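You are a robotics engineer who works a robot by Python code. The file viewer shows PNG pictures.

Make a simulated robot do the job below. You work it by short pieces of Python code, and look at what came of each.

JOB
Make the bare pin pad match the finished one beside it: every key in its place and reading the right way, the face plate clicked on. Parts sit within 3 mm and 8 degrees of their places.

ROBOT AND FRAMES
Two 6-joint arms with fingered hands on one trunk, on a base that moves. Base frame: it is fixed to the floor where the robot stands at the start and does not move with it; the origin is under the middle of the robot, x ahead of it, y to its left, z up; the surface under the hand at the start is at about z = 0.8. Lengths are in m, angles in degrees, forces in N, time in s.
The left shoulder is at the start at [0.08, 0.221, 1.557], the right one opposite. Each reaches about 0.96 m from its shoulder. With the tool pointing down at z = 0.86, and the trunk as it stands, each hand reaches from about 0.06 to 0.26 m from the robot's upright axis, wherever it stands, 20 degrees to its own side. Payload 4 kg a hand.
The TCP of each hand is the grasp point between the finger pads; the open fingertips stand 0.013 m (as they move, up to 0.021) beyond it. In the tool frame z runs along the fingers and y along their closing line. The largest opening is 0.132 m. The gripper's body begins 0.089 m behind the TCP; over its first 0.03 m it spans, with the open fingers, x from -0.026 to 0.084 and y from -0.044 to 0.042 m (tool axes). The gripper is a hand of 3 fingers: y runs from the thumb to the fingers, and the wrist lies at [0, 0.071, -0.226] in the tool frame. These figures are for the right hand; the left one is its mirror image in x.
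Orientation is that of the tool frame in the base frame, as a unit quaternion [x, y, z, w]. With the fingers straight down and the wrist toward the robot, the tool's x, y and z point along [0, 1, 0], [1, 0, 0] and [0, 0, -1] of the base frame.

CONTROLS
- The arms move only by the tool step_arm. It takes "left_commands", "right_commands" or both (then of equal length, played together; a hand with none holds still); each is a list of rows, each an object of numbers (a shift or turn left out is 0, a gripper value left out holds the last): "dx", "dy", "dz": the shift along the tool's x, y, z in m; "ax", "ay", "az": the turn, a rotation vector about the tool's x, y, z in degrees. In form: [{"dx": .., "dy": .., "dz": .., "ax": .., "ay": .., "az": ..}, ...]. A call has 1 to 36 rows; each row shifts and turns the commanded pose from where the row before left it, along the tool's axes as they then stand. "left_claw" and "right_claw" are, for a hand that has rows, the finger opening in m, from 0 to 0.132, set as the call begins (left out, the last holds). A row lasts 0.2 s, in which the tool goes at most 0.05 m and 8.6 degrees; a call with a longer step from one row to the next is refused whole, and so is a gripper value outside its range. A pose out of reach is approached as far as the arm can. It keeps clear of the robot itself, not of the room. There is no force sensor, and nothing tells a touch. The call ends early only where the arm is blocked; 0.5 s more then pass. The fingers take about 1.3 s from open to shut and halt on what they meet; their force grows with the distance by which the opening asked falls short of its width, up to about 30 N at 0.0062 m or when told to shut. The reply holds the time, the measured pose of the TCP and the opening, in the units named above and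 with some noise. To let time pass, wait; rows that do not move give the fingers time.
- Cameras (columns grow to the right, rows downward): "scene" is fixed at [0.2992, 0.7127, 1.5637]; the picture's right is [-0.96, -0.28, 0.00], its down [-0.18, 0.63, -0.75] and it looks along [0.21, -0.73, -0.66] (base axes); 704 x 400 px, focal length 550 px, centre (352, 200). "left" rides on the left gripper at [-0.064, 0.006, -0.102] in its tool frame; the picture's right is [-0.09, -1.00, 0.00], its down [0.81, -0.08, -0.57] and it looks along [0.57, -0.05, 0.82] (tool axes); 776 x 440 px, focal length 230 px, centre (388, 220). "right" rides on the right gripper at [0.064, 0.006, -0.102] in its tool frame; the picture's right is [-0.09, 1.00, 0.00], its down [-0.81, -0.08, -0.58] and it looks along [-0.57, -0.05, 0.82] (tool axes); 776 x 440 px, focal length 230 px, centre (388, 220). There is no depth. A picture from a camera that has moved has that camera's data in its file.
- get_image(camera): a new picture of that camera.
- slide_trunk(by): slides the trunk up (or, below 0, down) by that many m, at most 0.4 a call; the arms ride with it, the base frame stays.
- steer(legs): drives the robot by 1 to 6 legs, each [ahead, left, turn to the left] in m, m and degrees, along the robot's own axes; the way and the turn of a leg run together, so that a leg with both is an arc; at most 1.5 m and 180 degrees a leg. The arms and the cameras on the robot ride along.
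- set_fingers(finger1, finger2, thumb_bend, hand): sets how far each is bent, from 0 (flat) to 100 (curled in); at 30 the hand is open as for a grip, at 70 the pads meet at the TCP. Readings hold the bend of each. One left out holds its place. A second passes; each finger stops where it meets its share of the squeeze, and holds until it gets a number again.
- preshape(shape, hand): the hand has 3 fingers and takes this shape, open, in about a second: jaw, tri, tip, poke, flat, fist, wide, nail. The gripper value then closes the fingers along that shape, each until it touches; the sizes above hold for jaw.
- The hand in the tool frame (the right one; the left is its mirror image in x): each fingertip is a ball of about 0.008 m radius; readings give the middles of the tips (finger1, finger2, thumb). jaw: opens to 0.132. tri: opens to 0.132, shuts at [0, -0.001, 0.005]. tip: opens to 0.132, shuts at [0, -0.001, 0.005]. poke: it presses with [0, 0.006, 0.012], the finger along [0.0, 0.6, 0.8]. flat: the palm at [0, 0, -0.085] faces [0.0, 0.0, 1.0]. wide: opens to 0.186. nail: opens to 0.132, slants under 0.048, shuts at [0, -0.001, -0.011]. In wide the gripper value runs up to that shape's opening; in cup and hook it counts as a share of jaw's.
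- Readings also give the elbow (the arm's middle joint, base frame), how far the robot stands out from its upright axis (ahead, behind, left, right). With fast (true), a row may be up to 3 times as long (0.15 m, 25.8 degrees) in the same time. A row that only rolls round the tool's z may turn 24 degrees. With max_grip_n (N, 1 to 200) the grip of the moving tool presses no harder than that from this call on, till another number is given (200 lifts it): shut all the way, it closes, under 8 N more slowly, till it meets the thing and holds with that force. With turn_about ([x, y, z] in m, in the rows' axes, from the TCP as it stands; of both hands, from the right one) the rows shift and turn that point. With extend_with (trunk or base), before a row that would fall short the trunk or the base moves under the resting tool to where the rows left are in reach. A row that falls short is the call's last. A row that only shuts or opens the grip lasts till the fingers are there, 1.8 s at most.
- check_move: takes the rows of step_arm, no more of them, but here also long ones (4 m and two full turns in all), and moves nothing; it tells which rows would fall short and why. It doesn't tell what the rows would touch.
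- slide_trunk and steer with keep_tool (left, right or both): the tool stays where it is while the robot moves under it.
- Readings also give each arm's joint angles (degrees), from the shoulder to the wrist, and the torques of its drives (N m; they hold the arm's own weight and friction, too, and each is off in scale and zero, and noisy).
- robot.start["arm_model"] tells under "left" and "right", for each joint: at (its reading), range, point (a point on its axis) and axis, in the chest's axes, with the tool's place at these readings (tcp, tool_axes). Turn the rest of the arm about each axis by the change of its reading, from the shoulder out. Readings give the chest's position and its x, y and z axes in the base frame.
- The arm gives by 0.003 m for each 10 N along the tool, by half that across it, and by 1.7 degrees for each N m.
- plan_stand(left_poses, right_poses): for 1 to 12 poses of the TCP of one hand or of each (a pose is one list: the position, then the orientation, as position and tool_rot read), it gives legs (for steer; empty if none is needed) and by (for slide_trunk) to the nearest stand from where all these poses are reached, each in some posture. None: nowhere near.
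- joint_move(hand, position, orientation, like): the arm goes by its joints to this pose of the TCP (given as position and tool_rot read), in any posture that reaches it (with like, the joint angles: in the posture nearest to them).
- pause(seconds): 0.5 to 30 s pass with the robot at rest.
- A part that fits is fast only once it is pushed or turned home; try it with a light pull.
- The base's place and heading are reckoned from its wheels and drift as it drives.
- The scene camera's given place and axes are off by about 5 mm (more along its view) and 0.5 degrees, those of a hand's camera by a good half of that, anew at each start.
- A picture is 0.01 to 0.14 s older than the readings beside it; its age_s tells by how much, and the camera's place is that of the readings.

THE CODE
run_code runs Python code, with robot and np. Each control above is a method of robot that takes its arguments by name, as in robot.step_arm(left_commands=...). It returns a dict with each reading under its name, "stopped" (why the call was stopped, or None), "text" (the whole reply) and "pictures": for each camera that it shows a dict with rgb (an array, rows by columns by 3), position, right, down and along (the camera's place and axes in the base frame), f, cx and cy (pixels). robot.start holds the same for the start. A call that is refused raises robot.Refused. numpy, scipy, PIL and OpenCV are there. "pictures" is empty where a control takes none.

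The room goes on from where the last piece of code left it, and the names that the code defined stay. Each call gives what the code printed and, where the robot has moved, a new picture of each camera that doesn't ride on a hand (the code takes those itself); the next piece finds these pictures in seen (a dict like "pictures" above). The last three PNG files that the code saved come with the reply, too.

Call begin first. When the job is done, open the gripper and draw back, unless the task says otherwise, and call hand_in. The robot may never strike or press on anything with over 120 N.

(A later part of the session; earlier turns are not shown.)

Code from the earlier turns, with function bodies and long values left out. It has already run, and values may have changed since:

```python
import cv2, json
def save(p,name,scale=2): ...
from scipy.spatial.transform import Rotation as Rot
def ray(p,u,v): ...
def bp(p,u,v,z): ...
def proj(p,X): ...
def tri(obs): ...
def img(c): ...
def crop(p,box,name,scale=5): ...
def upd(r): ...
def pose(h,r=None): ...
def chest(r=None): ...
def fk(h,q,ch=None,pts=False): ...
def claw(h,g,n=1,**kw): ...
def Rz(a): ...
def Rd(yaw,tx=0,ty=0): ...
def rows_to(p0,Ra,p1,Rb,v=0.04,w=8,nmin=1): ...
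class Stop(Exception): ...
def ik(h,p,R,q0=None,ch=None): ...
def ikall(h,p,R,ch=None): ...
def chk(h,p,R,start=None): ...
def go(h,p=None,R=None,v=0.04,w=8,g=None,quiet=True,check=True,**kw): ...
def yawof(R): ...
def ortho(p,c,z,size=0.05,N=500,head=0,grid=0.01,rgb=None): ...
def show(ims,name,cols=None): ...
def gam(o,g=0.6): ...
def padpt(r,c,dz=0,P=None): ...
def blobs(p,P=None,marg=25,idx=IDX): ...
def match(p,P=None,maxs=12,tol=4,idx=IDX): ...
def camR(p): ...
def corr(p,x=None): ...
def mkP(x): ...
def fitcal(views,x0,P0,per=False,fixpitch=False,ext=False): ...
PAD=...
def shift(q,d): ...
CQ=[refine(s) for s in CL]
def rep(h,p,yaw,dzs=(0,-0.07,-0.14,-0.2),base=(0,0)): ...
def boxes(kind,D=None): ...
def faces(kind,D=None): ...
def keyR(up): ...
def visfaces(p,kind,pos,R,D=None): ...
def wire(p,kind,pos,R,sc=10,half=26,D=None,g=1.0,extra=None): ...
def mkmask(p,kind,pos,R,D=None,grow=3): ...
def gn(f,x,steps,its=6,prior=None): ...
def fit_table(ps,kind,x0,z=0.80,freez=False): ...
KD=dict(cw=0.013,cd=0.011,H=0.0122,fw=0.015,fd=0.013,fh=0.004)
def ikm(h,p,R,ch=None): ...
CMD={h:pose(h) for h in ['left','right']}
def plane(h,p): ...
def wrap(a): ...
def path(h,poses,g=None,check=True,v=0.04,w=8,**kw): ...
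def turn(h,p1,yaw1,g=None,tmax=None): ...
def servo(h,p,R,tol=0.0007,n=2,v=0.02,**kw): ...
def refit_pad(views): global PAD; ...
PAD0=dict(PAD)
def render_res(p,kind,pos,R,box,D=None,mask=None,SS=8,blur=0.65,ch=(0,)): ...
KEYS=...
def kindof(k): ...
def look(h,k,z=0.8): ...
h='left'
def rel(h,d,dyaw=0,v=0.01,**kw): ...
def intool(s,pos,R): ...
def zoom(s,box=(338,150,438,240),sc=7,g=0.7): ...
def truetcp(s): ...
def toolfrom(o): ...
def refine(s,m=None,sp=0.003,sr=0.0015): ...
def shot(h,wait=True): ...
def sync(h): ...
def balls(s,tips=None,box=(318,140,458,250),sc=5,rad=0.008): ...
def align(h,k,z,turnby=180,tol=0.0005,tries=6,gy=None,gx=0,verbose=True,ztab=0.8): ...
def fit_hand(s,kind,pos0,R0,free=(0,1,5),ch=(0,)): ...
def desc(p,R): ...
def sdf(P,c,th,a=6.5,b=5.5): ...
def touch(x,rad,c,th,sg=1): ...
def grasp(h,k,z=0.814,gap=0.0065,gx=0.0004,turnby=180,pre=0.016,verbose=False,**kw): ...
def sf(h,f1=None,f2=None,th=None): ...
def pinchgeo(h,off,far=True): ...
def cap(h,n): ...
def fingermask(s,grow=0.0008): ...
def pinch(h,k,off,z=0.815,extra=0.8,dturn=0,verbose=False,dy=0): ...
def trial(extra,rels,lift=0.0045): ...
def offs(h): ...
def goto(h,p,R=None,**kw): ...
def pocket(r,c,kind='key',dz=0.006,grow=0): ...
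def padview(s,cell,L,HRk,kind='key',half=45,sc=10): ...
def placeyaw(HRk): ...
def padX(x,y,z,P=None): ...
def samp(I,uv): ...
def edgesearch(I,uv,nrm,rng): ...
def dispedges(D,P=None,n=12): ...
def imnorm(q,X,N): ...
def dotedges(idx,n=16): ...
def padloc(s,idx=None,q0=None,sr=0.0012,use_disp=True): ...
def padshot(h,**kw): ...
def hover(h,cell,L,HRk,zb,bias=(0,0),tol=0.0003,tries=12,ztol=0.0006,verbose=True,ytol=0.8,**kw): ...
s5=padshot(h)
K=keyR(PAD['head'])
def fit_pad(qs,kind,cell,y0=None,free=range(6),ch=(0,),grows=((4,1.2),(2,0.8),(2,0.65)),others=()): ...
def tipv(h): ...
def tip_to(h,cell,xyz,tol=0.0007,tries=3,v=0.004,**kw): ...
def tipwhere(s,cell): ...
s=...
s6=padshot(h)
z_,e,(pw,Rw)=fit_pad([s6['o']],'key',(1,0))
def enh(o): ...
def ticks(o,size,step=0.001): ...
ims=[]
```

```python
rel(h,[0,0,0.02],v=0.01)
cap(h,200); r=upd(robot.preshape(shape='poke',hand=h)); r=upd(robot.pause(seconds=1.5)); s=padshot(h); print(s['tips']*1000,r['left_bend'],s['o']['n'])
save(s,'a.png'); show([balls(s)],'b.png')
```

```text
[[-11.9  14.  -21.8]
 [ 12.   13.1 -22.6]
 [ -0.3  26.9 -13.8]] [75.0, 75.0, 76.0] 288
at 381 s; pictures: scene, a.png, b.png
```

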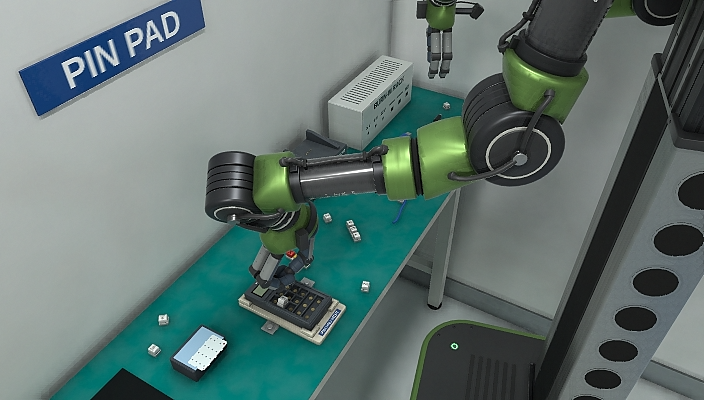

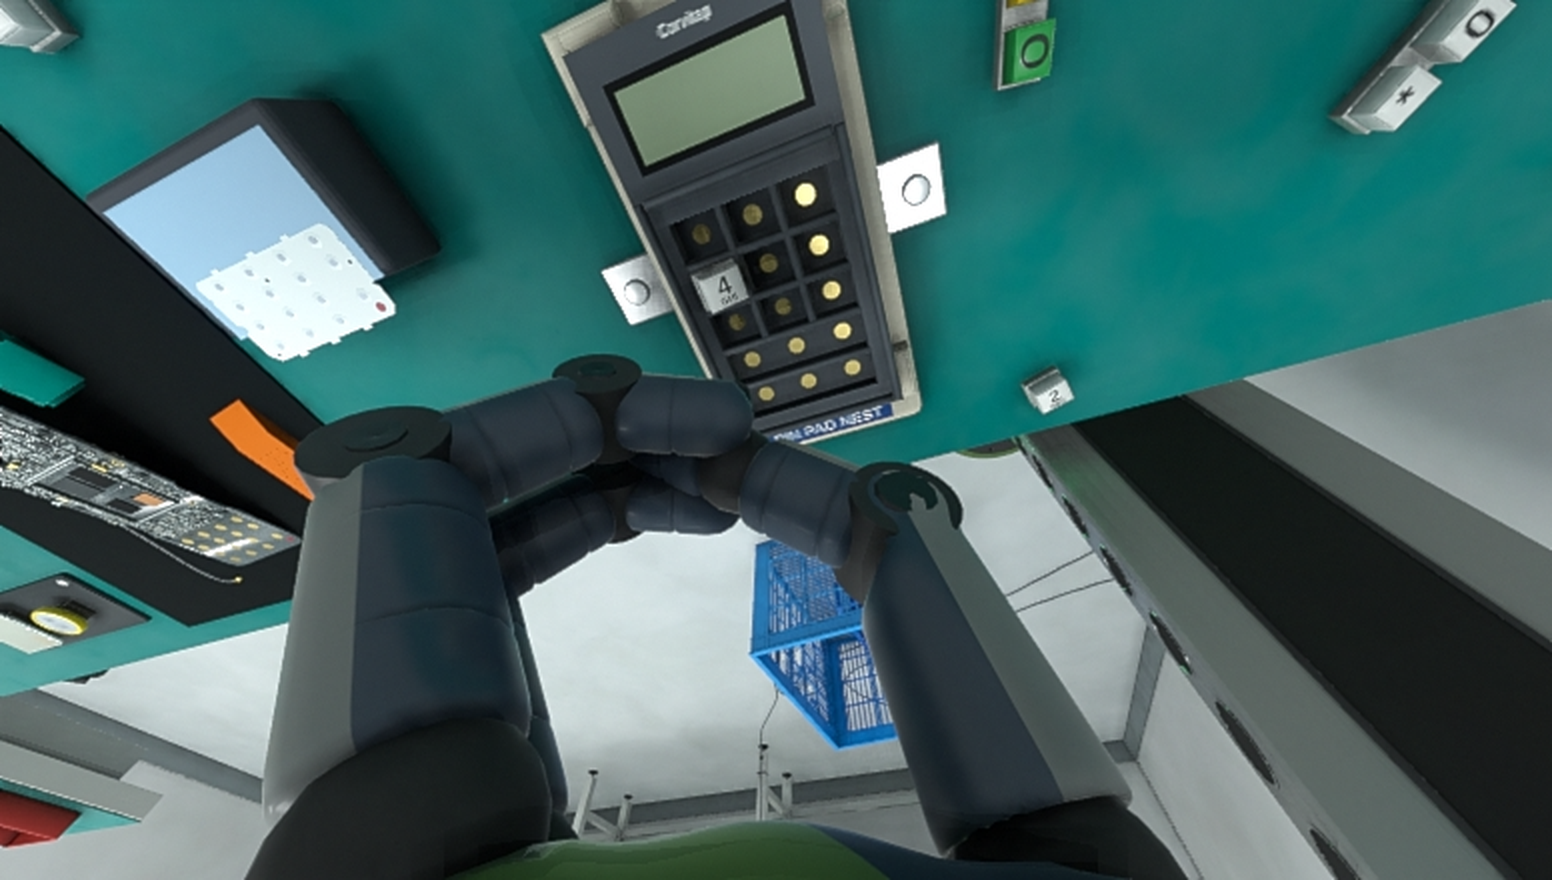

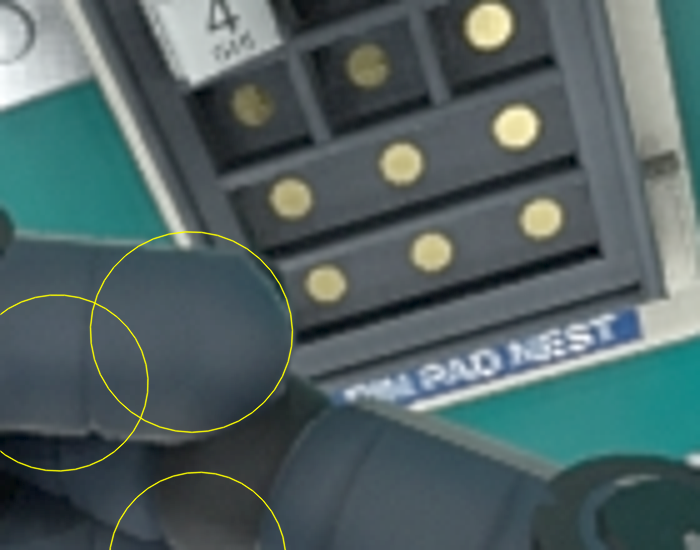

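```python
r=upd(robot.preshape(shape='jaw',hand=h)); r=upd(robot.pause(seconds=1.0)); print(r['left_fingertips'])
sf(h,0,48,20); sf(h,0,48,20); r=sf(h,0,48,20); print(np.array(r['left_fingertips'])*1000)
TIPV={}
TIPV[h]=np.array([0.012,r['left_fingertips'][1][1],0.005])
def tipv(h): return TIPV[h]
s=tip_to(h,(1,0),[-0.001,0,0.030]); print(tipwhere(s,(1,0))*1000)
ims=[]
for i in range(4):
    rel(h,[0,0,-0.0027],v=0.001); s=padshot(h); print(tipwhere(s,(1,0))*1000,(s['t']-CMD[h][0])*1000,s['tips'][1]*1000); ims.append(zoom(s,(275,155,365,245),6))
show(ims,'a.png',2)
```

```text
[[-0.012, 0.0736, 0.0044], [0.012, 0.0746, 0.0054], [-0.0004, -0.0748, 0.0039]]
[[-12.6 103.1 -13.1]
 [ 12.4  44.1   5.8]
 [ -0.3 -84.9  -1.5]]
left at [0.5513 0.1414 0.8557] err mm [-0.6 -3.2 -1.9] deg [-0.15 -0.07 -0.12] q [8.5, 6.7, 0.0, 67.6, 27.1, -104.2, 42.5] gap 0.1741
[-1.5022  0.1436 30.5643]
[-1.0302  0.1601 27.526 ] [ 0.8509 -2.7826 -1.0682] [12.4 44.1  5.8]
[-1.2218  0.073  27.4706] [ 0.8105 -2.6291  1.1174] [11.7 43.8  4.9]
[-2.2951  0.0468 21.6572] [ 1.0455 -1.538  -1.6386] [12.1 50.4  2.8]
[-5.1869  1.6521 21.3084] [3.3292 0.8041 0.2213] [12. 45.  6.]
at 398 s; pictures: scene, a.png
```

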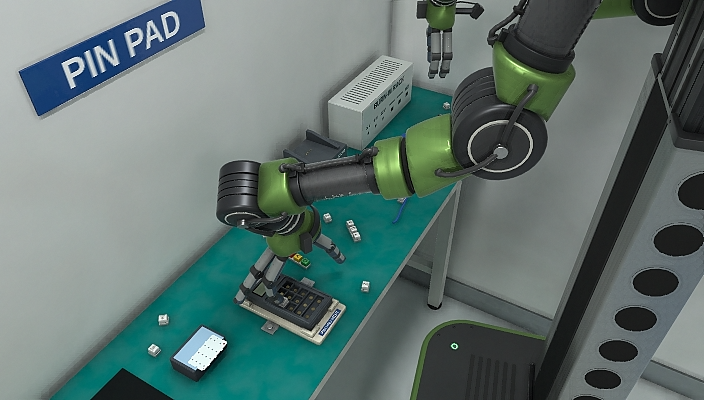

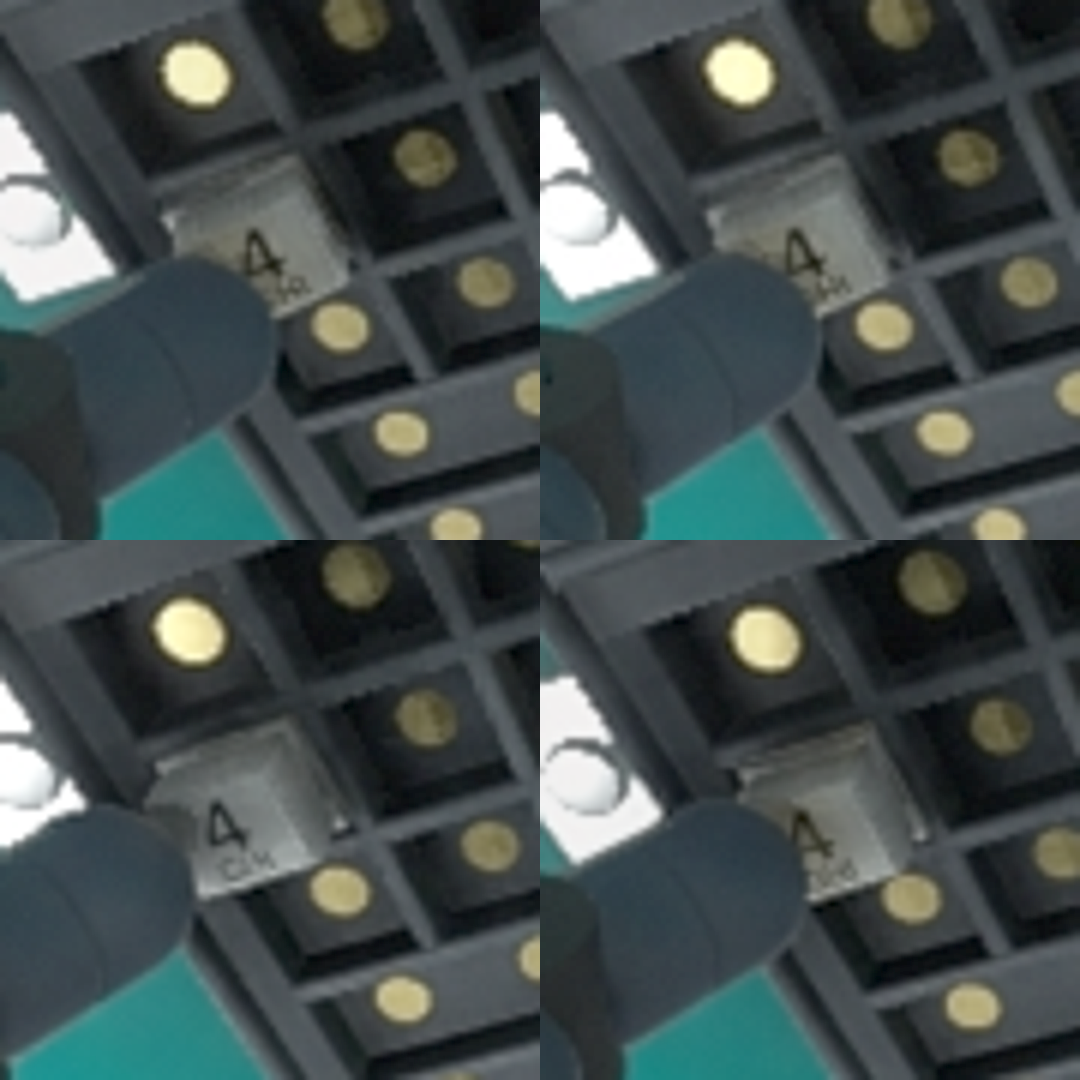

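```python
rel(h,[0,0,0.02],v=0.004); sa=padshot(h); rel(h,[-0.02,0.03,0],v=0.015); sb=padshot(h)
z_,e,(pw,Rw)=fit_pad([sa['o'],sb['o']],'key',(1,0),[-0.001,0,0.001,0,-8,0]); print(z_[:3]*1000,z_[3:],e)
def corners(pw,Rw,cell,w=0.0075):
    return [(K.T@(pw+Rw@[cx*w,cy*0.0064,0]-padpt(*cell))*1000).round(1).tolist() for cx,cy in ((-1,-1),(-1,1),(1,-1),(1,1))]
print(corners(pw,Rw,(1,0)))
def cz(s_,cell,half=30,sc=12,g=0.6):
    c=proj(s_['o'],padpt(*cell,0.008)).astype(int); return zoom(s_,tuple(np.r_[c-half,c+half]),sc,g)
show([wire(s_['o'],'key',pw,Rw,half=30,sc=12,g=0.6) for s_ in (sa,sb)]+[cz(s_,(1,0)) for s_ in (sa,sb)],'a.png',2)
```

```text
[ 2.2394 -0.0516  2.3851] [ 2.5031 11.4522  2.0636] 8.162165900322224
[[-6.9, -6.3, 3.8], [-7.3, 6.4, 4.4], [7.8, -5.7, 0.8], [7.4, 7.0, 1.4]]
at 402 s; pictures: scene, a.png
```

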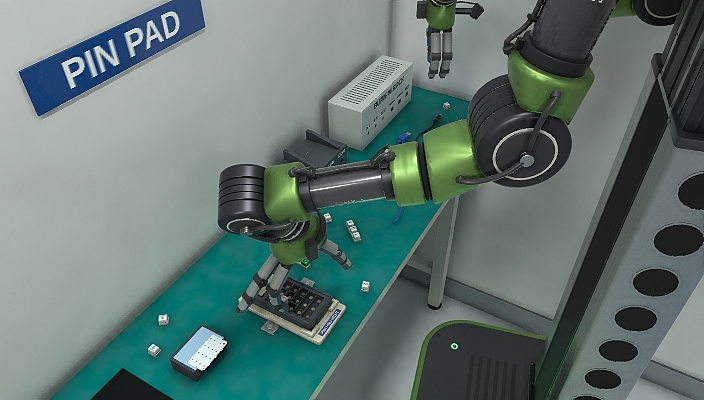

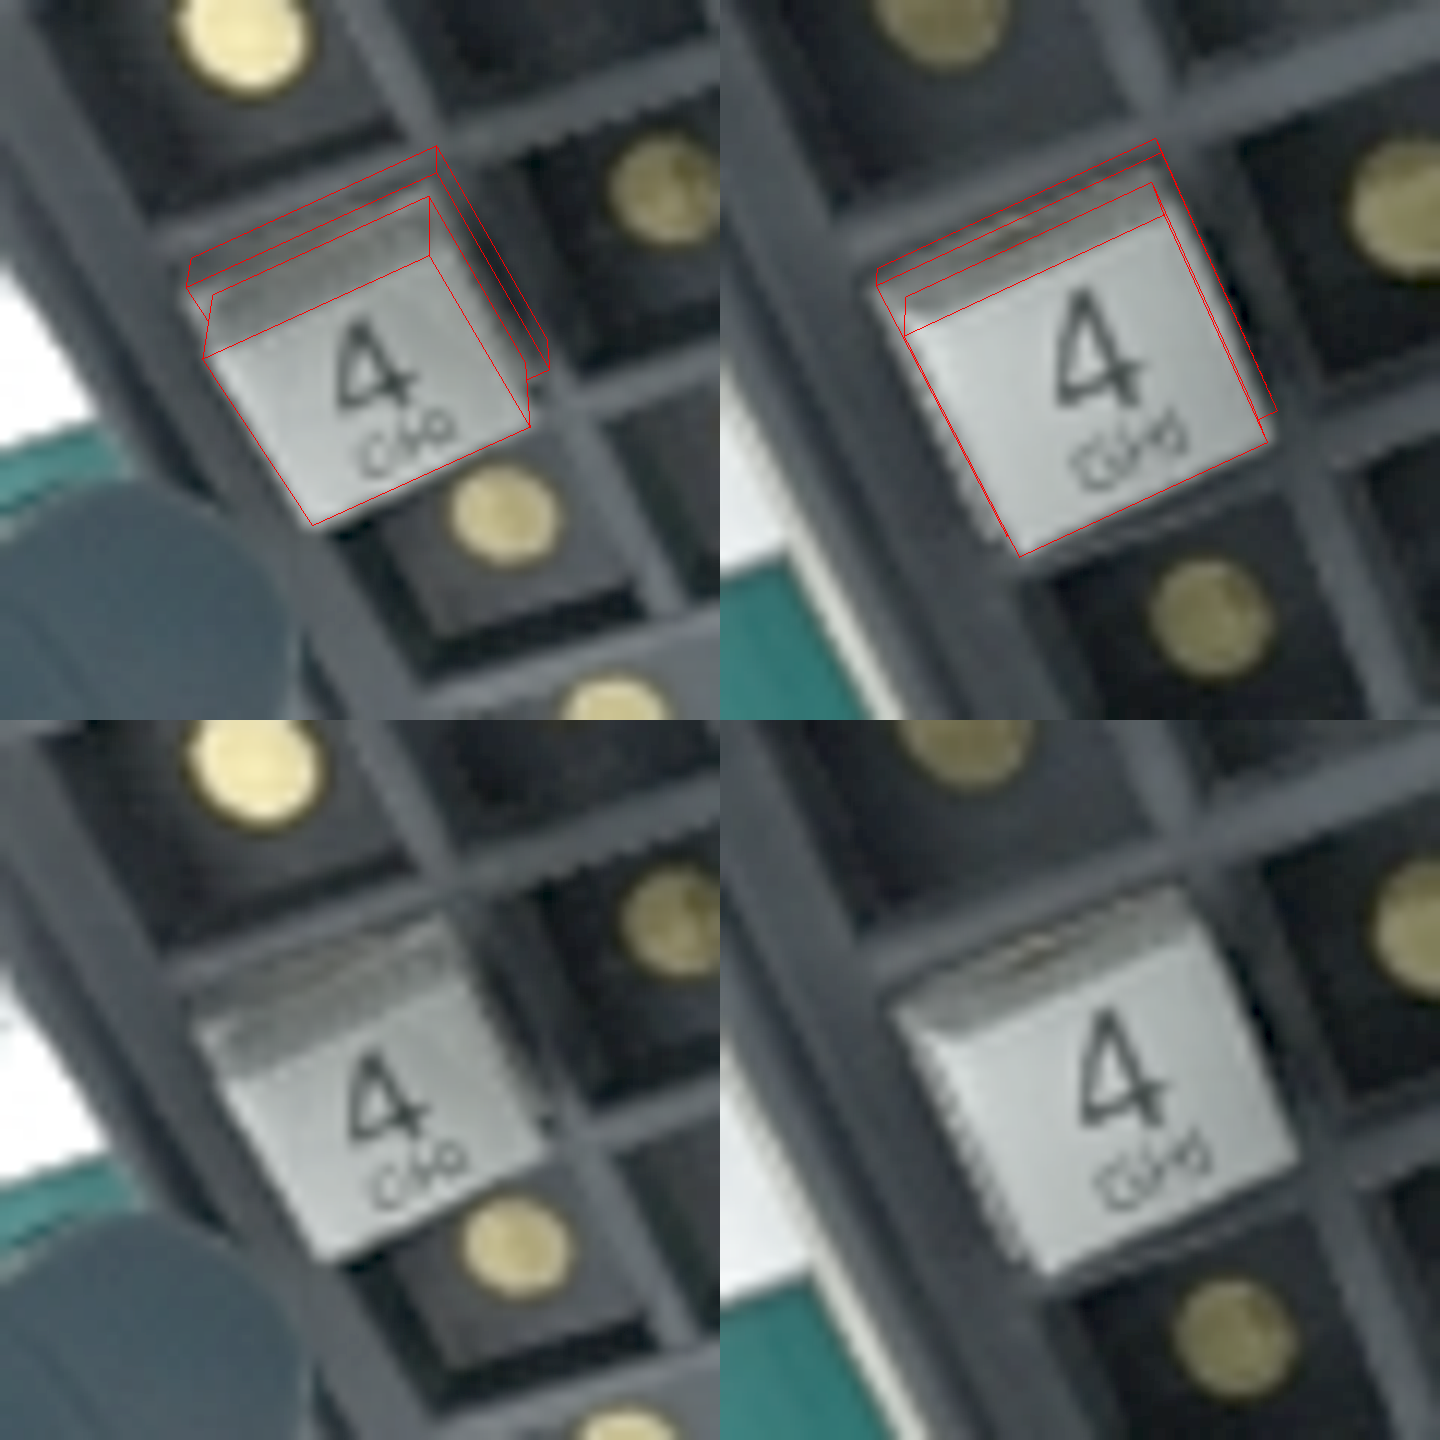

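```python
sf(h,0,67.5,67.5); sf(h,0,67.5,67.5); cap(h,2)
rel(h,[0,0,0.01]); turn(h,[0.53,0.09,0.87],150); go(h,[0.53,0.095,0.822],v=0.012)
FILLED={(1,0)}
ims=[]
for i in range(8):
    s=padshot(h); print('tcp over table %.2f'%((s['t'][2]-PAD['c'][2]+0.0213)*1000),'lag',((s['t']-CMD[h][0])*1000).round(1),(s['tips'][1:,1:]*1000).round(1).tolist(),s['o']['n'],'read %.1f'%((s['tcp'][2]-0.8)*1000))
    ims.append(zoom(s,(335,180,435,240),4))
    if CMD[h][0][2]<0.8135: break
    rel(h,[0,0,-0.003 if i==0 else -0.0013],v=0.002)
rel(h,[0,0,0.02],v=0.005)
show(ims,'a.png',2)
```

```text
tcp over table 20.26 lag [ 0.4 -1.2 -1.8] [[12.7, 4.3], [-13.4, 4.4]] 109 read 20.0
left at [0.5281 0.092  0.8167] err mm [-1.9 -3.  -2.3] deg [-0.16  0.04 -0.25] q [-2.2, -11.1, 0.0, 79.6, 31.3, -36.1, 131.7] gap 0.104
tcp over table 17.59 lag [ 0.3 -0.6 -1.4] [[12.7, 4.3], [-13.4, 4.4]] 111 read 17.4
tcp over table 17.07 lag [-0.1 -1.  -0.7] [[12.7, 4.3], [-13.4, 4.4]] 102 read 16.6
tcp over table 15.56 lag [-0.7 -0.4 -0.9] [[12.7, 4.3], [-13.4, 4.4]] 103 read 15.2
tcp over table 14.50 lag [-0.9 -0.8 -0.6] [[12.7, 4.3], [-13.4, 4.4]] 95 read 14.5
tcp over table 14.27 lag [-0.8 -0.5  0.4] [[12.7, 4.3], [-13.4, 4.4]] 98 read 13.7
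tcp over table 14.03 lag [-0.2 -0.3  1.5] [[12.7, 4.3], [-13.5, 3.6]] 98 read 12.5
left at [0.5298 0.092  0.8321] err mm [-0.2 -3.  -0.4] deg [-0.26 -0.02 -0.16] q [-2.2, -12.1, 0.0, 83.1, 29.7, -38.2, 133.7] gap 0.1033
at 418 s; pictures: scene, a.png
```

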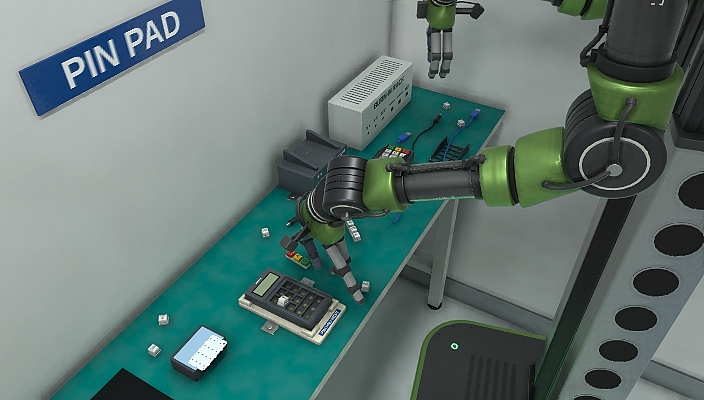

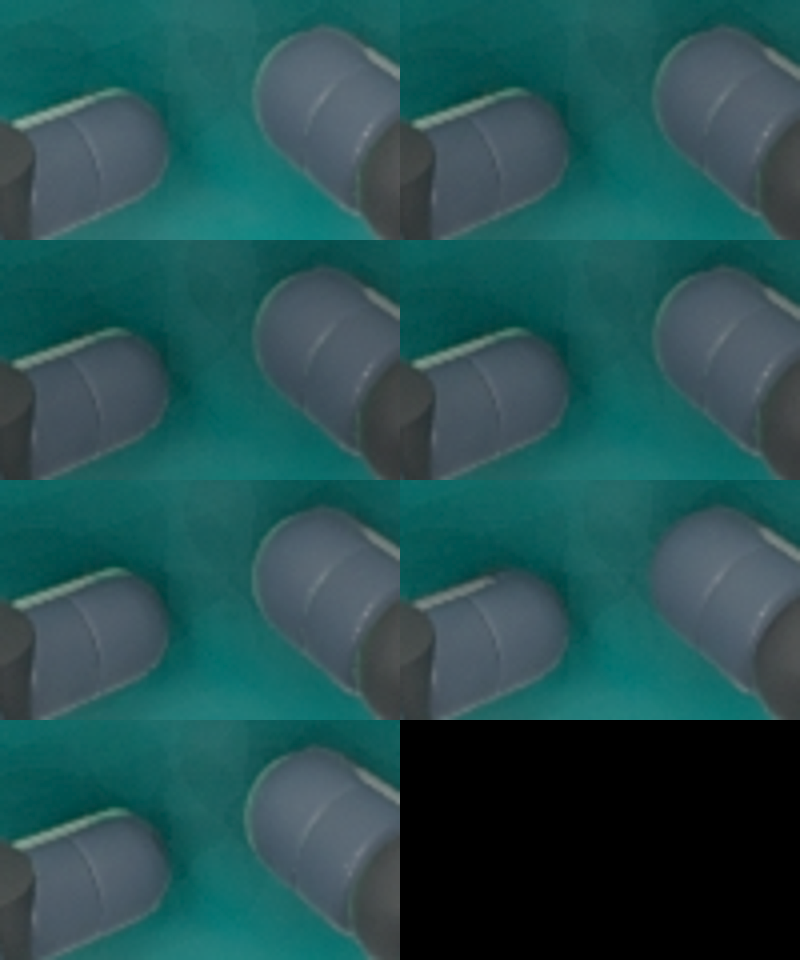

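```python
def pinchgeo(h,off,kind='key'):
    w=0.011 if off%180==0 else (0.013 if kind=='key' else 0.049); L=w+0.0171; phi=np.degrees(np.arcsin(0.012/L)); dy=np.sqrt(L*L-0.012**2)
    sx=1 if h=='left' else -1
    T=np.array([0,-dy/2-0.0005]); u=np.array([sx*0.012,dy])/L; c=T+u*(0.0089+w/2)
    return dict(turnby=off-sx*phi,gx=c[0]+sx*0.0003,gy=c[1],bend=67.5+(0.0276-dy)/0.0031,u=u)
G=pinchgeo(h,180); print(G)
sf(h,0,G['bend']-2,G['bend']-2)
goto(h,[0.55,0.13,0.865]); yw=PAD['head']+G['turnby']
goto(h,padpt(1,0,0.034)+K@[0.0024,0,0]-Rd(yw)@[G['gx'],G['gy'],0],Rd(yw),v=0.02)
Lp=np.array([G['gx'],G['gy'],0]); HRk=Rd(0).T@keyR(-G['turnby'])
s=hover(h,(1,0),Lp,HRk,0.030,bias=(0.0024,0),tol=0.0006,ztol=0.002)
z_,e,(pw,Rw)=fit_pad([sa['o'],sb['o'],s['o']],'key',(1,0),z_); print(z_[:3]*1000,z_[3:],e,corners(pw,Rw,(1,0)))
ims=[wire(s['o'],'key',pw,Rw,half=40,sc=9,g=0.6)]
s=hover(h,(1,0),Lp,HRk,0.0195,bias=(z_[0]+0.0003,0),tol=0.0005,ztol=0.0007,tries=5)
ims.append(zoom(s,(345,165,435,245),9,0.6)); show(ims,'a.png')
```

```text
{'turnby': np.float64(154.71974588887787), 'gx': np.float64(0.006449466192170818), 'gy': np.float64(-0.00018351957817590824), 'bend': np.float64(68.20682041174469), 'u': array([0.427 , 0.9042])}
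  hover right/up/z [ 0.84  0.91 -5.38] yaw 0 214 0.16
  hover right/up/z [ 0.96 -1.83  1.42] yaw 0 183 0.16
  hover right/up/z [-0.54  0.08 -0.37] yaw 0 203 0.16
[2.3178 0.0501 2.6605] [ 4.1959 11.6359  1.5513] 8.687286541138501 [[-6.9, -5.9, 3.9], [-7.2, 6.9, 4.9], [7.8, -5.4, 0.9], [7.5, 7.4, 1.9]]
  hover right/up/z [ -0.26   0.04 -10.84] yaw 0 203 0.15
  hover right/up/z [ 0.39 -1.43 -0.97] yaw 0 157 0.15
  hover right/up/z [ 0.49 -1.15 -0.96] yaw 0 155 0.15
  hover right/up/z [ 0.55 -0.31 -1.  ] yaw 0 159 0.18
left at [0.5743 0.185  0.8417] err mm [ 3.2 -1.6  3.5] deg [-0.47 -0.35 -0.37] q [16.4, -3.2, 0.0, 76.2, 41.2, -55.6, 104.9] gap 0.105
  hover right/up/z [ 0.32 -0.74 -0.76] yaw 0 155 0.2
at 429 s; pictures: scene, a.png
```

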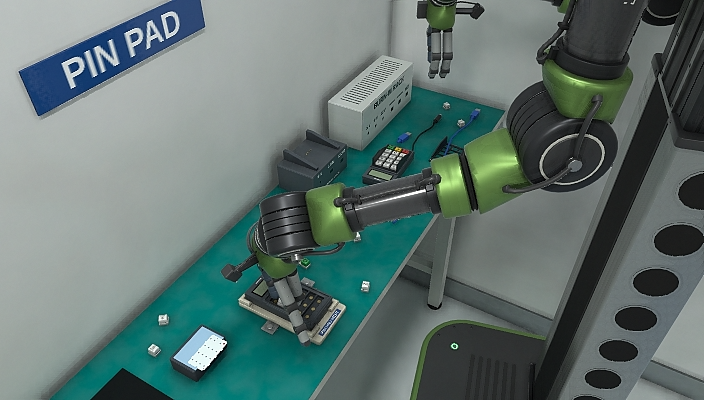

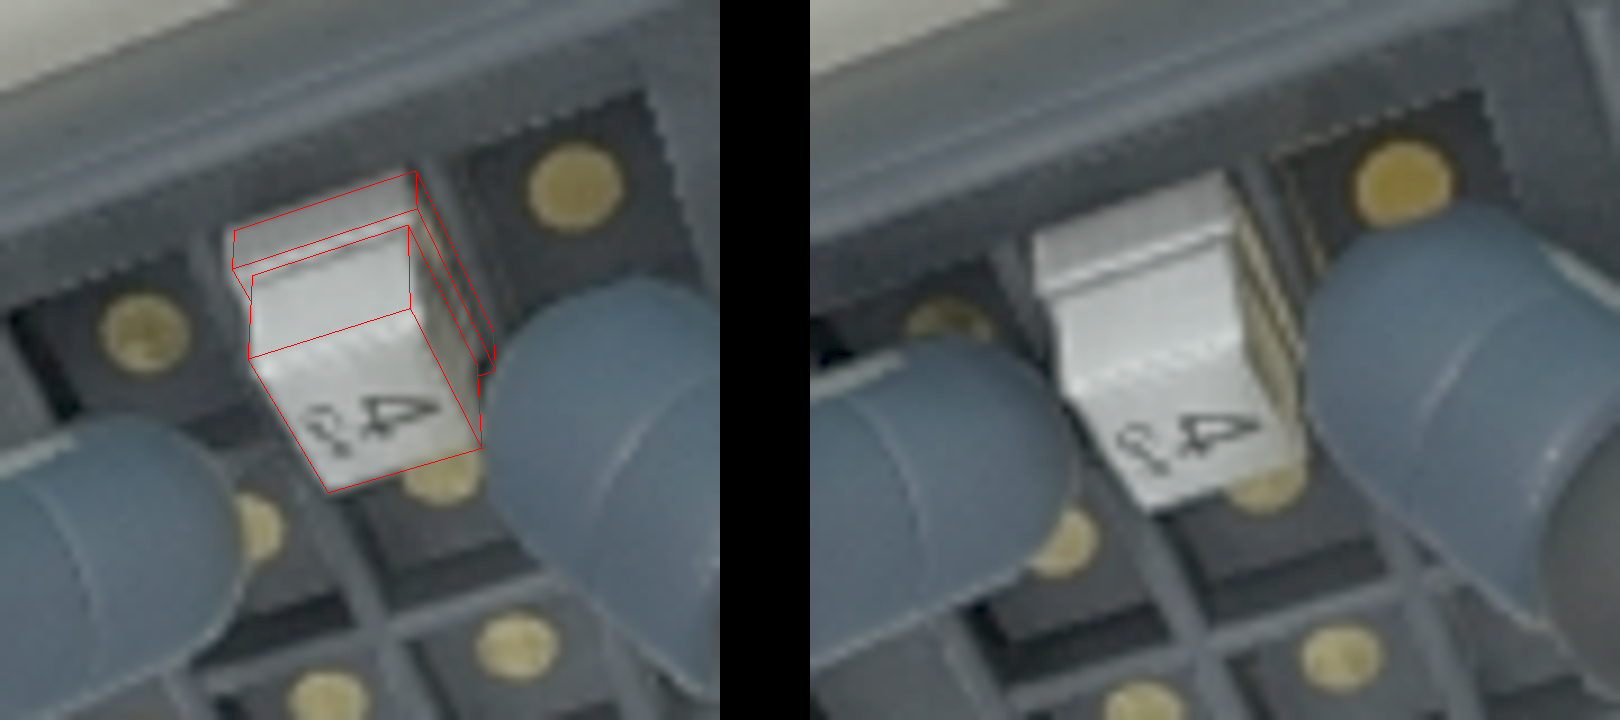

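```python
print((s['t']-CMD[h][0])*1000)
rel(h,[0,0,0.0055],v=0.003)
def hover(h,cell,L,HRk,zb,bias=(0,0),tol=0.0003,tries=12,ztol=0.0006,verbose=True,ytol=0.8,lag0=None,**kw):
    K=keyR(PAD['head']); tgt=padpt(*cell,zb)+K@[bias[0],bias[1],0]; lags=[] if lag0 is None else [lag0]
    for i in range(tries):
        s=padshot(h,**kw); o=s['o']
        if o['n']<25 or o['rms']>0.35 or np.abs(o['d'][:3]).max()>0.005: save(s,'a.png'); raise Stop('pad %d %.2f %s'%(o['n'],o['rms'],o['d']))
        dy=wrap(PAD['head']-yawof(s['Rt']@HRk)); dy=dy if abs(dy)>ytol else 0
        d=tgt-(s['t']+Rz(dy)@s['Rt']@L); dk=K.T@d; lag=(s['t']-CMD[h][0])[2]; s['lag']=lag
        touch=len(lags)>0 and lag-np.median(lags[:3])>0.0014; lags.append(lag)
        if verbose: print('  hover right/up/z',(dk*1000).round(2),'yaw',round(dy,1),'lag %.1f'%(lag*1000),o['n'],round(o['rms'],2),'TOUCH' if touch else '')
        s['ok']=np.abs(dk[:2]).max()<tol and abs(d[2])<ztol and dy==0 and not touch; s['err']=dk; s['zb']=zb-dk[2]
        if s['ok'] or i==tries-1: break
        if touch:
            tgt[2]=tgt[2]-d[2]+0.0006; zb=zb-d[2]+0.0006; rel(h,[0,0,lag-np.median(lags[:3])+0.0008],v=0.004); continue
        big=np.abs(d).max()>0.0012 or dy!=0
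        if d[2]<-0.002 and np.linalg.norm(d[:2])>0.0015: rel(h,[d[0],d[1],0],dy); rel(h,[0,0,d[2]],v=0.004)
        else: rel(h,d if big else d*0.7,dy,v=0.004)
    return s
s=hover(h,(1,0),Lp,HRk,0.0208,bias=(0.0018,0),tol=0.0005,ztol=0.0005,tries=6)
sf(h,None,G['bend']+0.4,G['bend']+0.4); s1=padshot(h)
rel(h,[0,0,0.008],v=0.002); s2=padshot(h)
show([zoom(x_,(345,165,435,245),6,0.6) for x_ in (s,s1,s2)],'a.png')
```

```text
[4.3785 0.3107 3.3328]
  hover right/up/z [-1.74  1.59 -0.45] yaw 0 lag -1.2 183 0.19 
  hover right/up/z [ 0.61 -0.47 -0.37] yaw 0 lag -0.8 156 0.17 
  hover right/up/z [ 0.17 -0.31 -0.31] yaw 0 lag -0.6 163 0.15
at 437 s; pictures: scene, a.png
```

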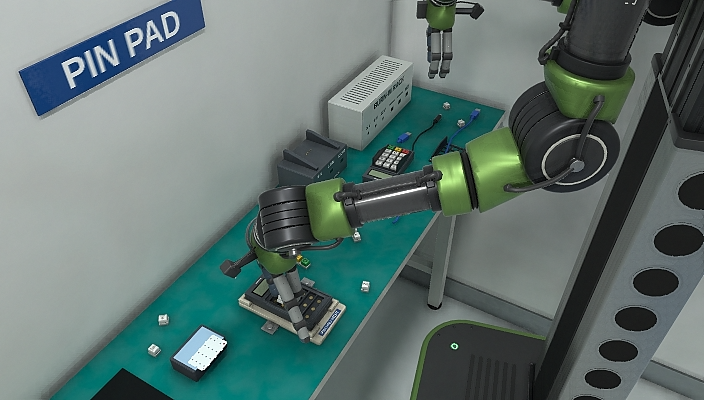

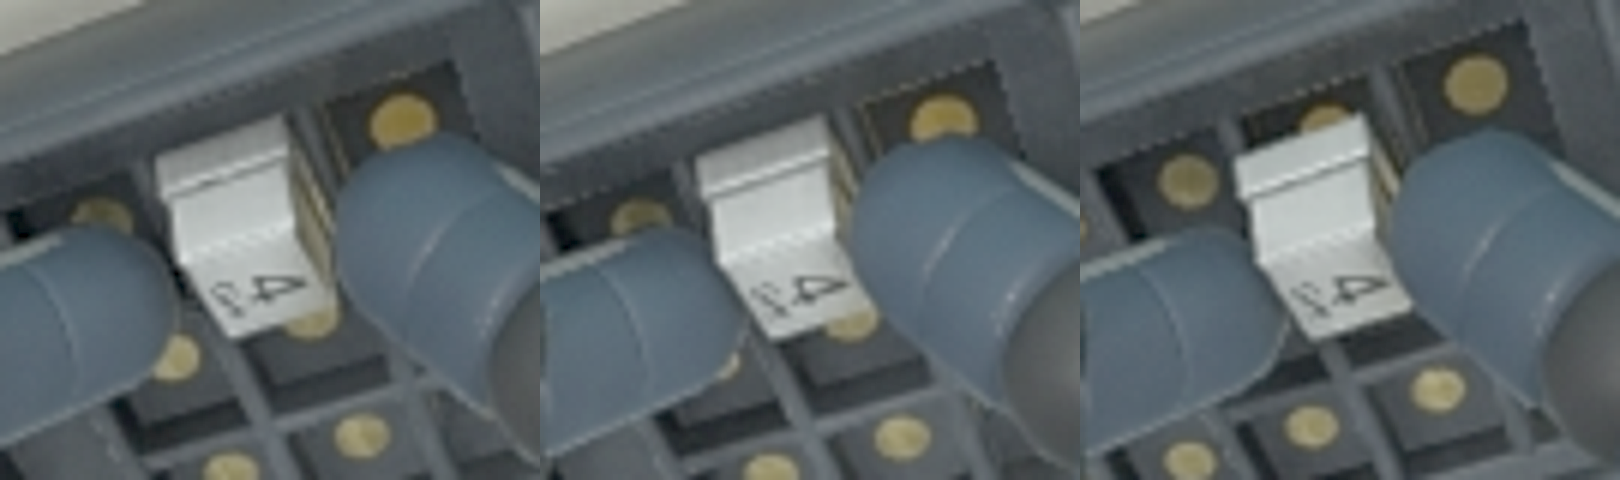

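```python
FILLED=set()
rel(h,[0,0,0.012],v=0.005)
goto(h,[0.54,0.05,0.86],v=0.02); goto(h,[0.54,0.05,0.8215],v=0.008); s=shot(h); print(s['tcp'])
sf(h,None,66,66); sf(h,None,64,64)
pw=s['tcp']+s['R']@Lp; KEYS['4']=[pw[0],pw[1],PAD['head']]
rel(h,[0,0,0.004]); s,x,e,im=look(h,'4'); print(x,e); KEYS['4']=list(x[:3]); show([im],'a.png')
```

```text
[0.5374 0.0513 0.8209]
[  0.5336   0.0485 -14.6272   0.8   ] 6.036542661586088
at 445 s; pictures: scene, a.png
```

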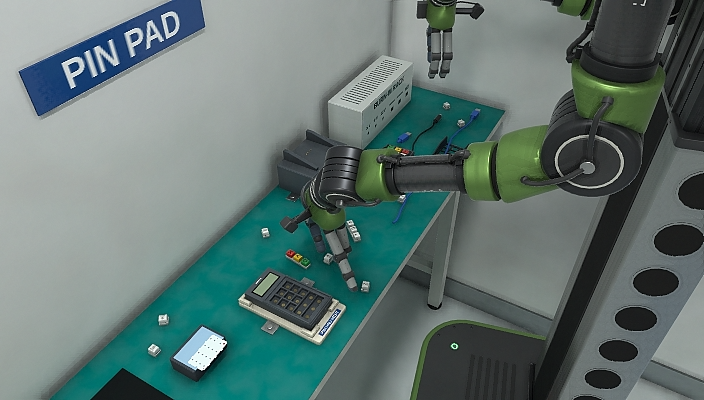

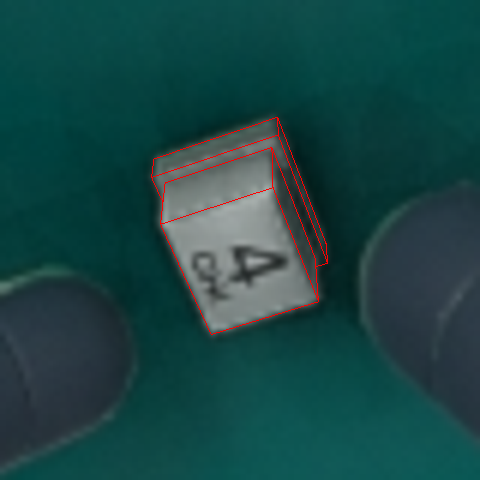

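```python
def tiltm(h,G,tau):
    u=G['u']; return Rot.from_rotvec(np.radians(tau)*np.array([-u[1],u[0],0])).as_matrix()
Tl=tiltm(h,G,4); print('finger, thumb z in the world',(Rd(0)@Tl@[0.012,0.012,0])[2],(Rd(0)@Tl@[0,-0.013,0])[2])
def align2(h,k,G,hb,Tl,tol=0.0004,tries=8,verbose=False,dturn=0,ztab=0.8):
    Pp=np.array([G['gx'],G['gy'],0.005])
    for i in range(tries):
        s,x,e,im=look(h,k,ztab)
        if not(2.5<e<14) or np.linalg.norm(x[:2]-KEYS[k][:2])>0.006: 
            show([im,zoom(s,(238,100,538,300),3)],'a.png'); raise Stop('lost %s %s %s'%(k,x,e))
        KEYS[k]=list(x[:3]); R1=Rd(x[2]+G['turnby']+dturn)@Tl; dR=R1@s['R'].T; da=np.degrees(np.linalg.norm(Rot.from_matrix(dR).as_rotvec()))
        if da<1.0: R1=s['R']; dR=np.eye(3)
        d=np.r_[x[:2],ztab+hb]-(s['tcp']+R1@Pp)
        if verbose: print('  align',k,x[:3].round(4),round(e,1),(d*1000).round(2),round(da,1))
        if (np.abs(d[:2]).max()<tol and abs(d[2])<0.0005 and da<1.0) or i==tries-1: break
        p,R=CMD[h]
        if d[2]<-0.006 and (np.linalg.norm(d[:2])>0.002 or da>3): go(h,p+[d[0],d[1],0],dR@R,v=0.01); rel(h,[0,0,d[2]])
        else: go(h,p+d,dR@R,v=0.01)
    s['d']=d
    return s,x
def wdesc(s,p,R):
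    z=s['R']@R[:,2]; u=s['R']@np.r_[G['u'],0]; u[2]=0; v=np.array([-u[1],u[0],0]); return 'lean along %.1f across %.1f'%(np.degrees(z@u),np.degrees(z@v))
def trial(k,off,hb,tau,extra=0.4,lift=0.004):
    G=pinchgeo(h,off); Tl=tiltm(h,G,tau); b=G['bend']; sf(h,None,b-3,b-3)
    s,x=align2(h,k,G,hb,Tl); p0,R0=intool(s,np.array([x[0],x[1],x[3]]),keyR(x[2]))
    f0=fit_hand(s,'key',p0,R0,free=(0,1,3,4,5))
    sf(h,None,b-1.5,b-1.5); sf(h,None,b+extra,b+extra)
    rel(h,[0,0,lift],v=0.003); s5=shot(h); fb=fit_hand(s5,'key',p0,R0,free=(0,1,3,4,5))
    print('table',desc(*f0[:2]),wdesc(s,*f0[:2]),'\n held',desc(*fb[:2]),wdesc(s5,*fb[:2]),round(fb[2],1))
    sf(h,None,b-1.5,b-1.5); sf(h,None,b-3,b-3)
    s7,x,e,im=look(h,k); KEYS[k]=list(x[:3]); dd=np.array([x[0],x[1],x[3]])-(s7['tcp']+s7['R']@p0); uu=Rz(yawof(keyR(x[2])))
    print(' landed - pregrasp (legend up, left, z)',(uu.T@dd*1000).round(2),'turn %.1f'%(x[2]-yawof(s7['R']@R0)))
    return [zoom(s,(355,175,425,235),7),zoom(s5,(355,175,425,235),7),zoom(s7,(355,175,425,235),7)]
ims=trial('4',180,0.0125,0)+trial('4',180,0.0125,4)+trial('4',180,0.0125,4)
show(ims,'a.png',3)
```

```text
finger, thumb z in the world 0.0011143814655531477 -0.0008199864487472192
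table pos [ 6.38  0.1  17.01] up -154.6 lean x 1.6 y -0.4 lean along 0.3 across 1.1 
 held pos [ 5.68  0.4  16.93] up -153.8 lean x 7.7 y 0.6 lean along 3.7 across 6.3 5.7
 landed - pregrasp (legend up, left, z) [ 0.15 -0.26 -3.73] turn -1.0
table pos [ 6.51 -0.95 17.12] up -155.2 lean x 2.1 y 3.6 lean along 0.5 across 0.5 
 held pos [ 5.86 -0.5  17.08] up -154.6 lean x 6.8 y 1.6 lean along 0.8 across 5.5 5.4
 landed - pregrasp (legend up, left, z) [-0.28 -0.19 -3.89] turn -1.1
table pos [ 6.08 -1.09 17.9 ] up -154.9 lean x 4.5 y 3.2 lean along 0.8 across 2.4 
 held pos [ 5.94 -0.98 17.77] up -153.7 lean x 9.3 y 5.7 lean along 5.1 across 5.7 6.0
 landed - pregrasp (legend up, left, z) [-0.15 -0.07 -4.44] turn -0.9
at 475 s; pictures: scene, a.png
```

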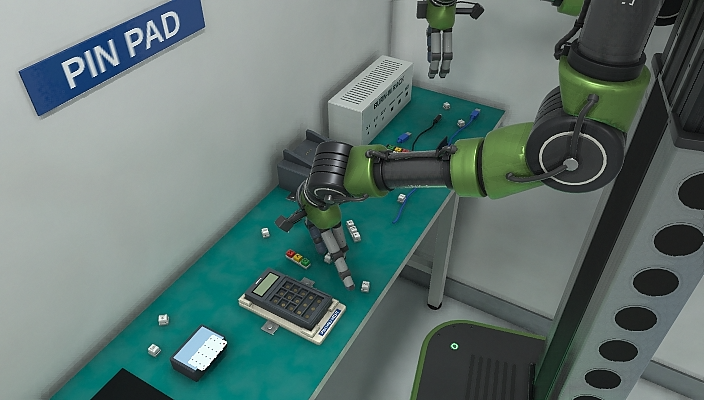

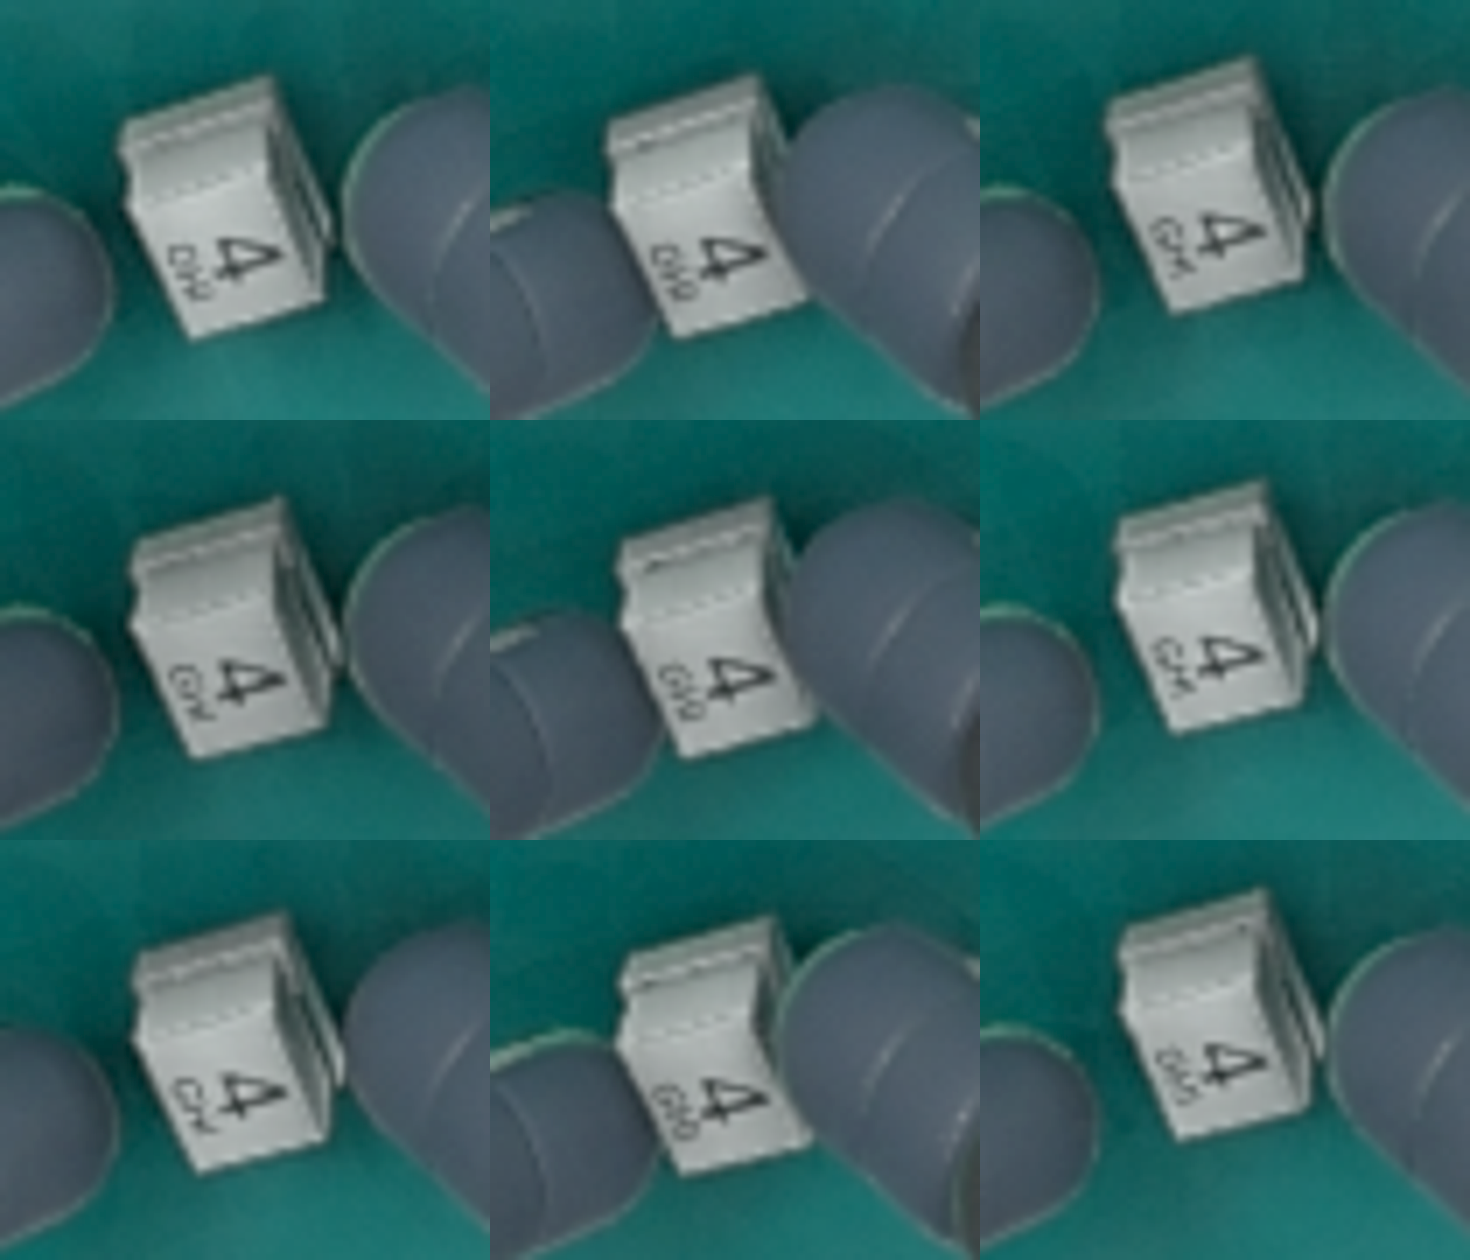

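```python
def legshift(H,s):
    "shift of the legend in the picture since the pinch, as mm along tool x, y"
    s0=H['s']; q=corr(s0); top=s0['tcp']+s0['R']@(H['p']+H['R']@[0,0,KD['H']]); Rw=s0['R']@H['R']
    xs=[0] if H['kind']=='key' else [-0.018,0,0.018]
    g=np.array([[x0+a,b,0] for x0 in xs for a in np.linspace(-0.0042,0.0042,22) for b in np.linspace(-0.0042,0.0036,22)])
    uv=proj(q,top+g@Rw.T)
    def hp(s_):
        I=np.log(s_['rgb'].astype(np.float32).mean(2)+5); I=cv2.GaussianBlur(I,(0,0),0.6); return I-cv2.GaussianBlur(I,(0,0),1.6)
    A,B=hp(s0),hp(s); a=samp(A,uv); a=a-a.mean()
    def ncc(d): b=samp(B,uv+d); b=b-b.mean(); return (a@b)/np.sqrt((a@a)*(b@b))
    best=max(((ncc(np.array([i,j])),i,j) for i in np.arange(-4,4.1,0.5) for j in np.arange(-4,4.1,0.5)))
    best=max(((ncc(np.array([i,j])),i,j) for i in best[1]+np.arange(-.5,.51,0.1) for j in best[2]+np.arange(-.5,.51,0.1)))
    J=np.array([(proj(q,top+s0['R'][:,i]*1e-3)-proj(q,top)) for i in (0,1)]).T
    return np.linalg.solve(J,np.array(best[1:])),best[0]
def pick(h,k,off,hb=0.0125,extra=0.4,dturn=0,verbose=False):
    G=pinchgeo(h,off,kindof(k)); b=G['bend']; sf(h,None,b-3,b-3)
    s,x=align2(h,k,G,hb,np.eye(3),verbose=verbose,dturn=dturn); p0,R0=intool(s,np.array([x[0],x[1],x[3]]),keyR(x[2]))
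    sf(h,None,b-1.5,b-1.5); sf(h,None,b+extra,b+extra)
    H=dict(k=k,kind=kindof(k),p=p0,R=R0,b=b,s=s,h=h,G=G)
    rel(h,[0,0,0.006],v=0.003); s1=shot(h); sh,c=legshift(H,s1); H['s1']=s1
    print('picked',k,desc(p0,R0),'aligned to',(s['d']*1000).round(2),'shift',sh.round(2),round(c,2))
    H['ok']=np.abs(sh).max()<1.2 and c>0.6
    return H
def carry(H,cell,ztop=0.865):
    h=H['h']; p=CMD[h][0]; go(h,[p[0],p[1],max(p[2],ztop)],v=0.015)
    yw=placeyaw(H['R']); pt=padpt(*cell)-Rd(yw)@H['p']; pt[2]=ztop
    turn(h,pt,yw); s=hover(h,cell,H['p'],H['R'],0.014,tol=0.001,ztol=0.0015,verbose=False)
    sh,c=legshift(H,s); print('over',cell,'shift',sh.round(2),round(c,2),'q',s['q']); H['L']=H['p']+np.r_[sh,0]/1000*0.5; H['lag']=s['lag']
    return s
H=pick(h,'4',180); assert H['ok']
s=carry(H,(1,0))
s=hover(h,(1,0),H['L'],H['R'],0.0078,bias=(0.0005,0),lag0=H['lag']); a=padview(s,(1,0),H['L'],H['R'],sc=7)
ims=[a]
for i in range(2):
    rel(h,[0,0,-0.002],v=0.001); s=padshot(h); print((K.T@(s['t']+s['Rt']@H['L']-padpt(1,0))*1000).round(2),'lag %.1f'%((s['t']-CMD[h][0])[2]*1000),legshift(H,s))
    ims.append(padview(s,(1,0),H['L'],H['R'],sc=7))
show(ims,'a.png',2)
```

```text
picked 4 pos [ 6.61 -0.71 17.5 ] up -154.6 lean x -0.1 y 0.5 aligned to [ 0.21 -0.39 -0.01] shift [0.36 1.01] 0.97
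over (1, 0) shift [0.35 0.95] 0.97 q [16.5, -4.1, 0.0, 79.9, 39.4, -58.1, 107.2]
  hover right/up/z [-0.04  1.23 -9.65] yaw 0 lag -0.1 194 0.13 
  hover right/up/z [ 0.02 -1.13  0.33] yaw 0 lag -0.5 148 0.15 
  hover right/up/z [0.17 0.35 0.01] yaw 0 lag -0.4 154 0.13 
  hover right/up/z [ 0.17  0.34 -0.02] yaw 0 lag -0.4 154 0.14 
  hover right/up/z [-0.44 -0.96  0.54] yaw 0 lag -0.9 153 0.14 
  hover right/up/z [-0.73  1.37  0.17] yaw 0 lag -0.9 162 0.15 
  hover right/up/z [ 0.93  0.19 -0.28] yaw 0 lag -0.6 153 0.15 
  hover right/up/z [ 0.34 -0.6  -0.34] yaw 0 lag -0.4 150 0.14 
  hover right/up/z [-0.   -0.44  0.66] yaw 0 lag -1.1 149 0.12 
  hover right/up/z [-0.32 -0.36  0.06] yaw 0 lag -1.0 153 0.15 
  hover right/up/z [ 0.29  0.27 -0.28] yaw 0 lag -0.7 156 0.14 
[ 0.55 -0.42  5.84] lag -0.9 (array([0.3521, 0.9533]), np.float32(0.9706304))
[ 0.82 -0.57  4.17] lag -0.6 (array([0.3521, 0.9533]), np.float32(0.9689639))
at 504 s; pictures: scene, a.png
```

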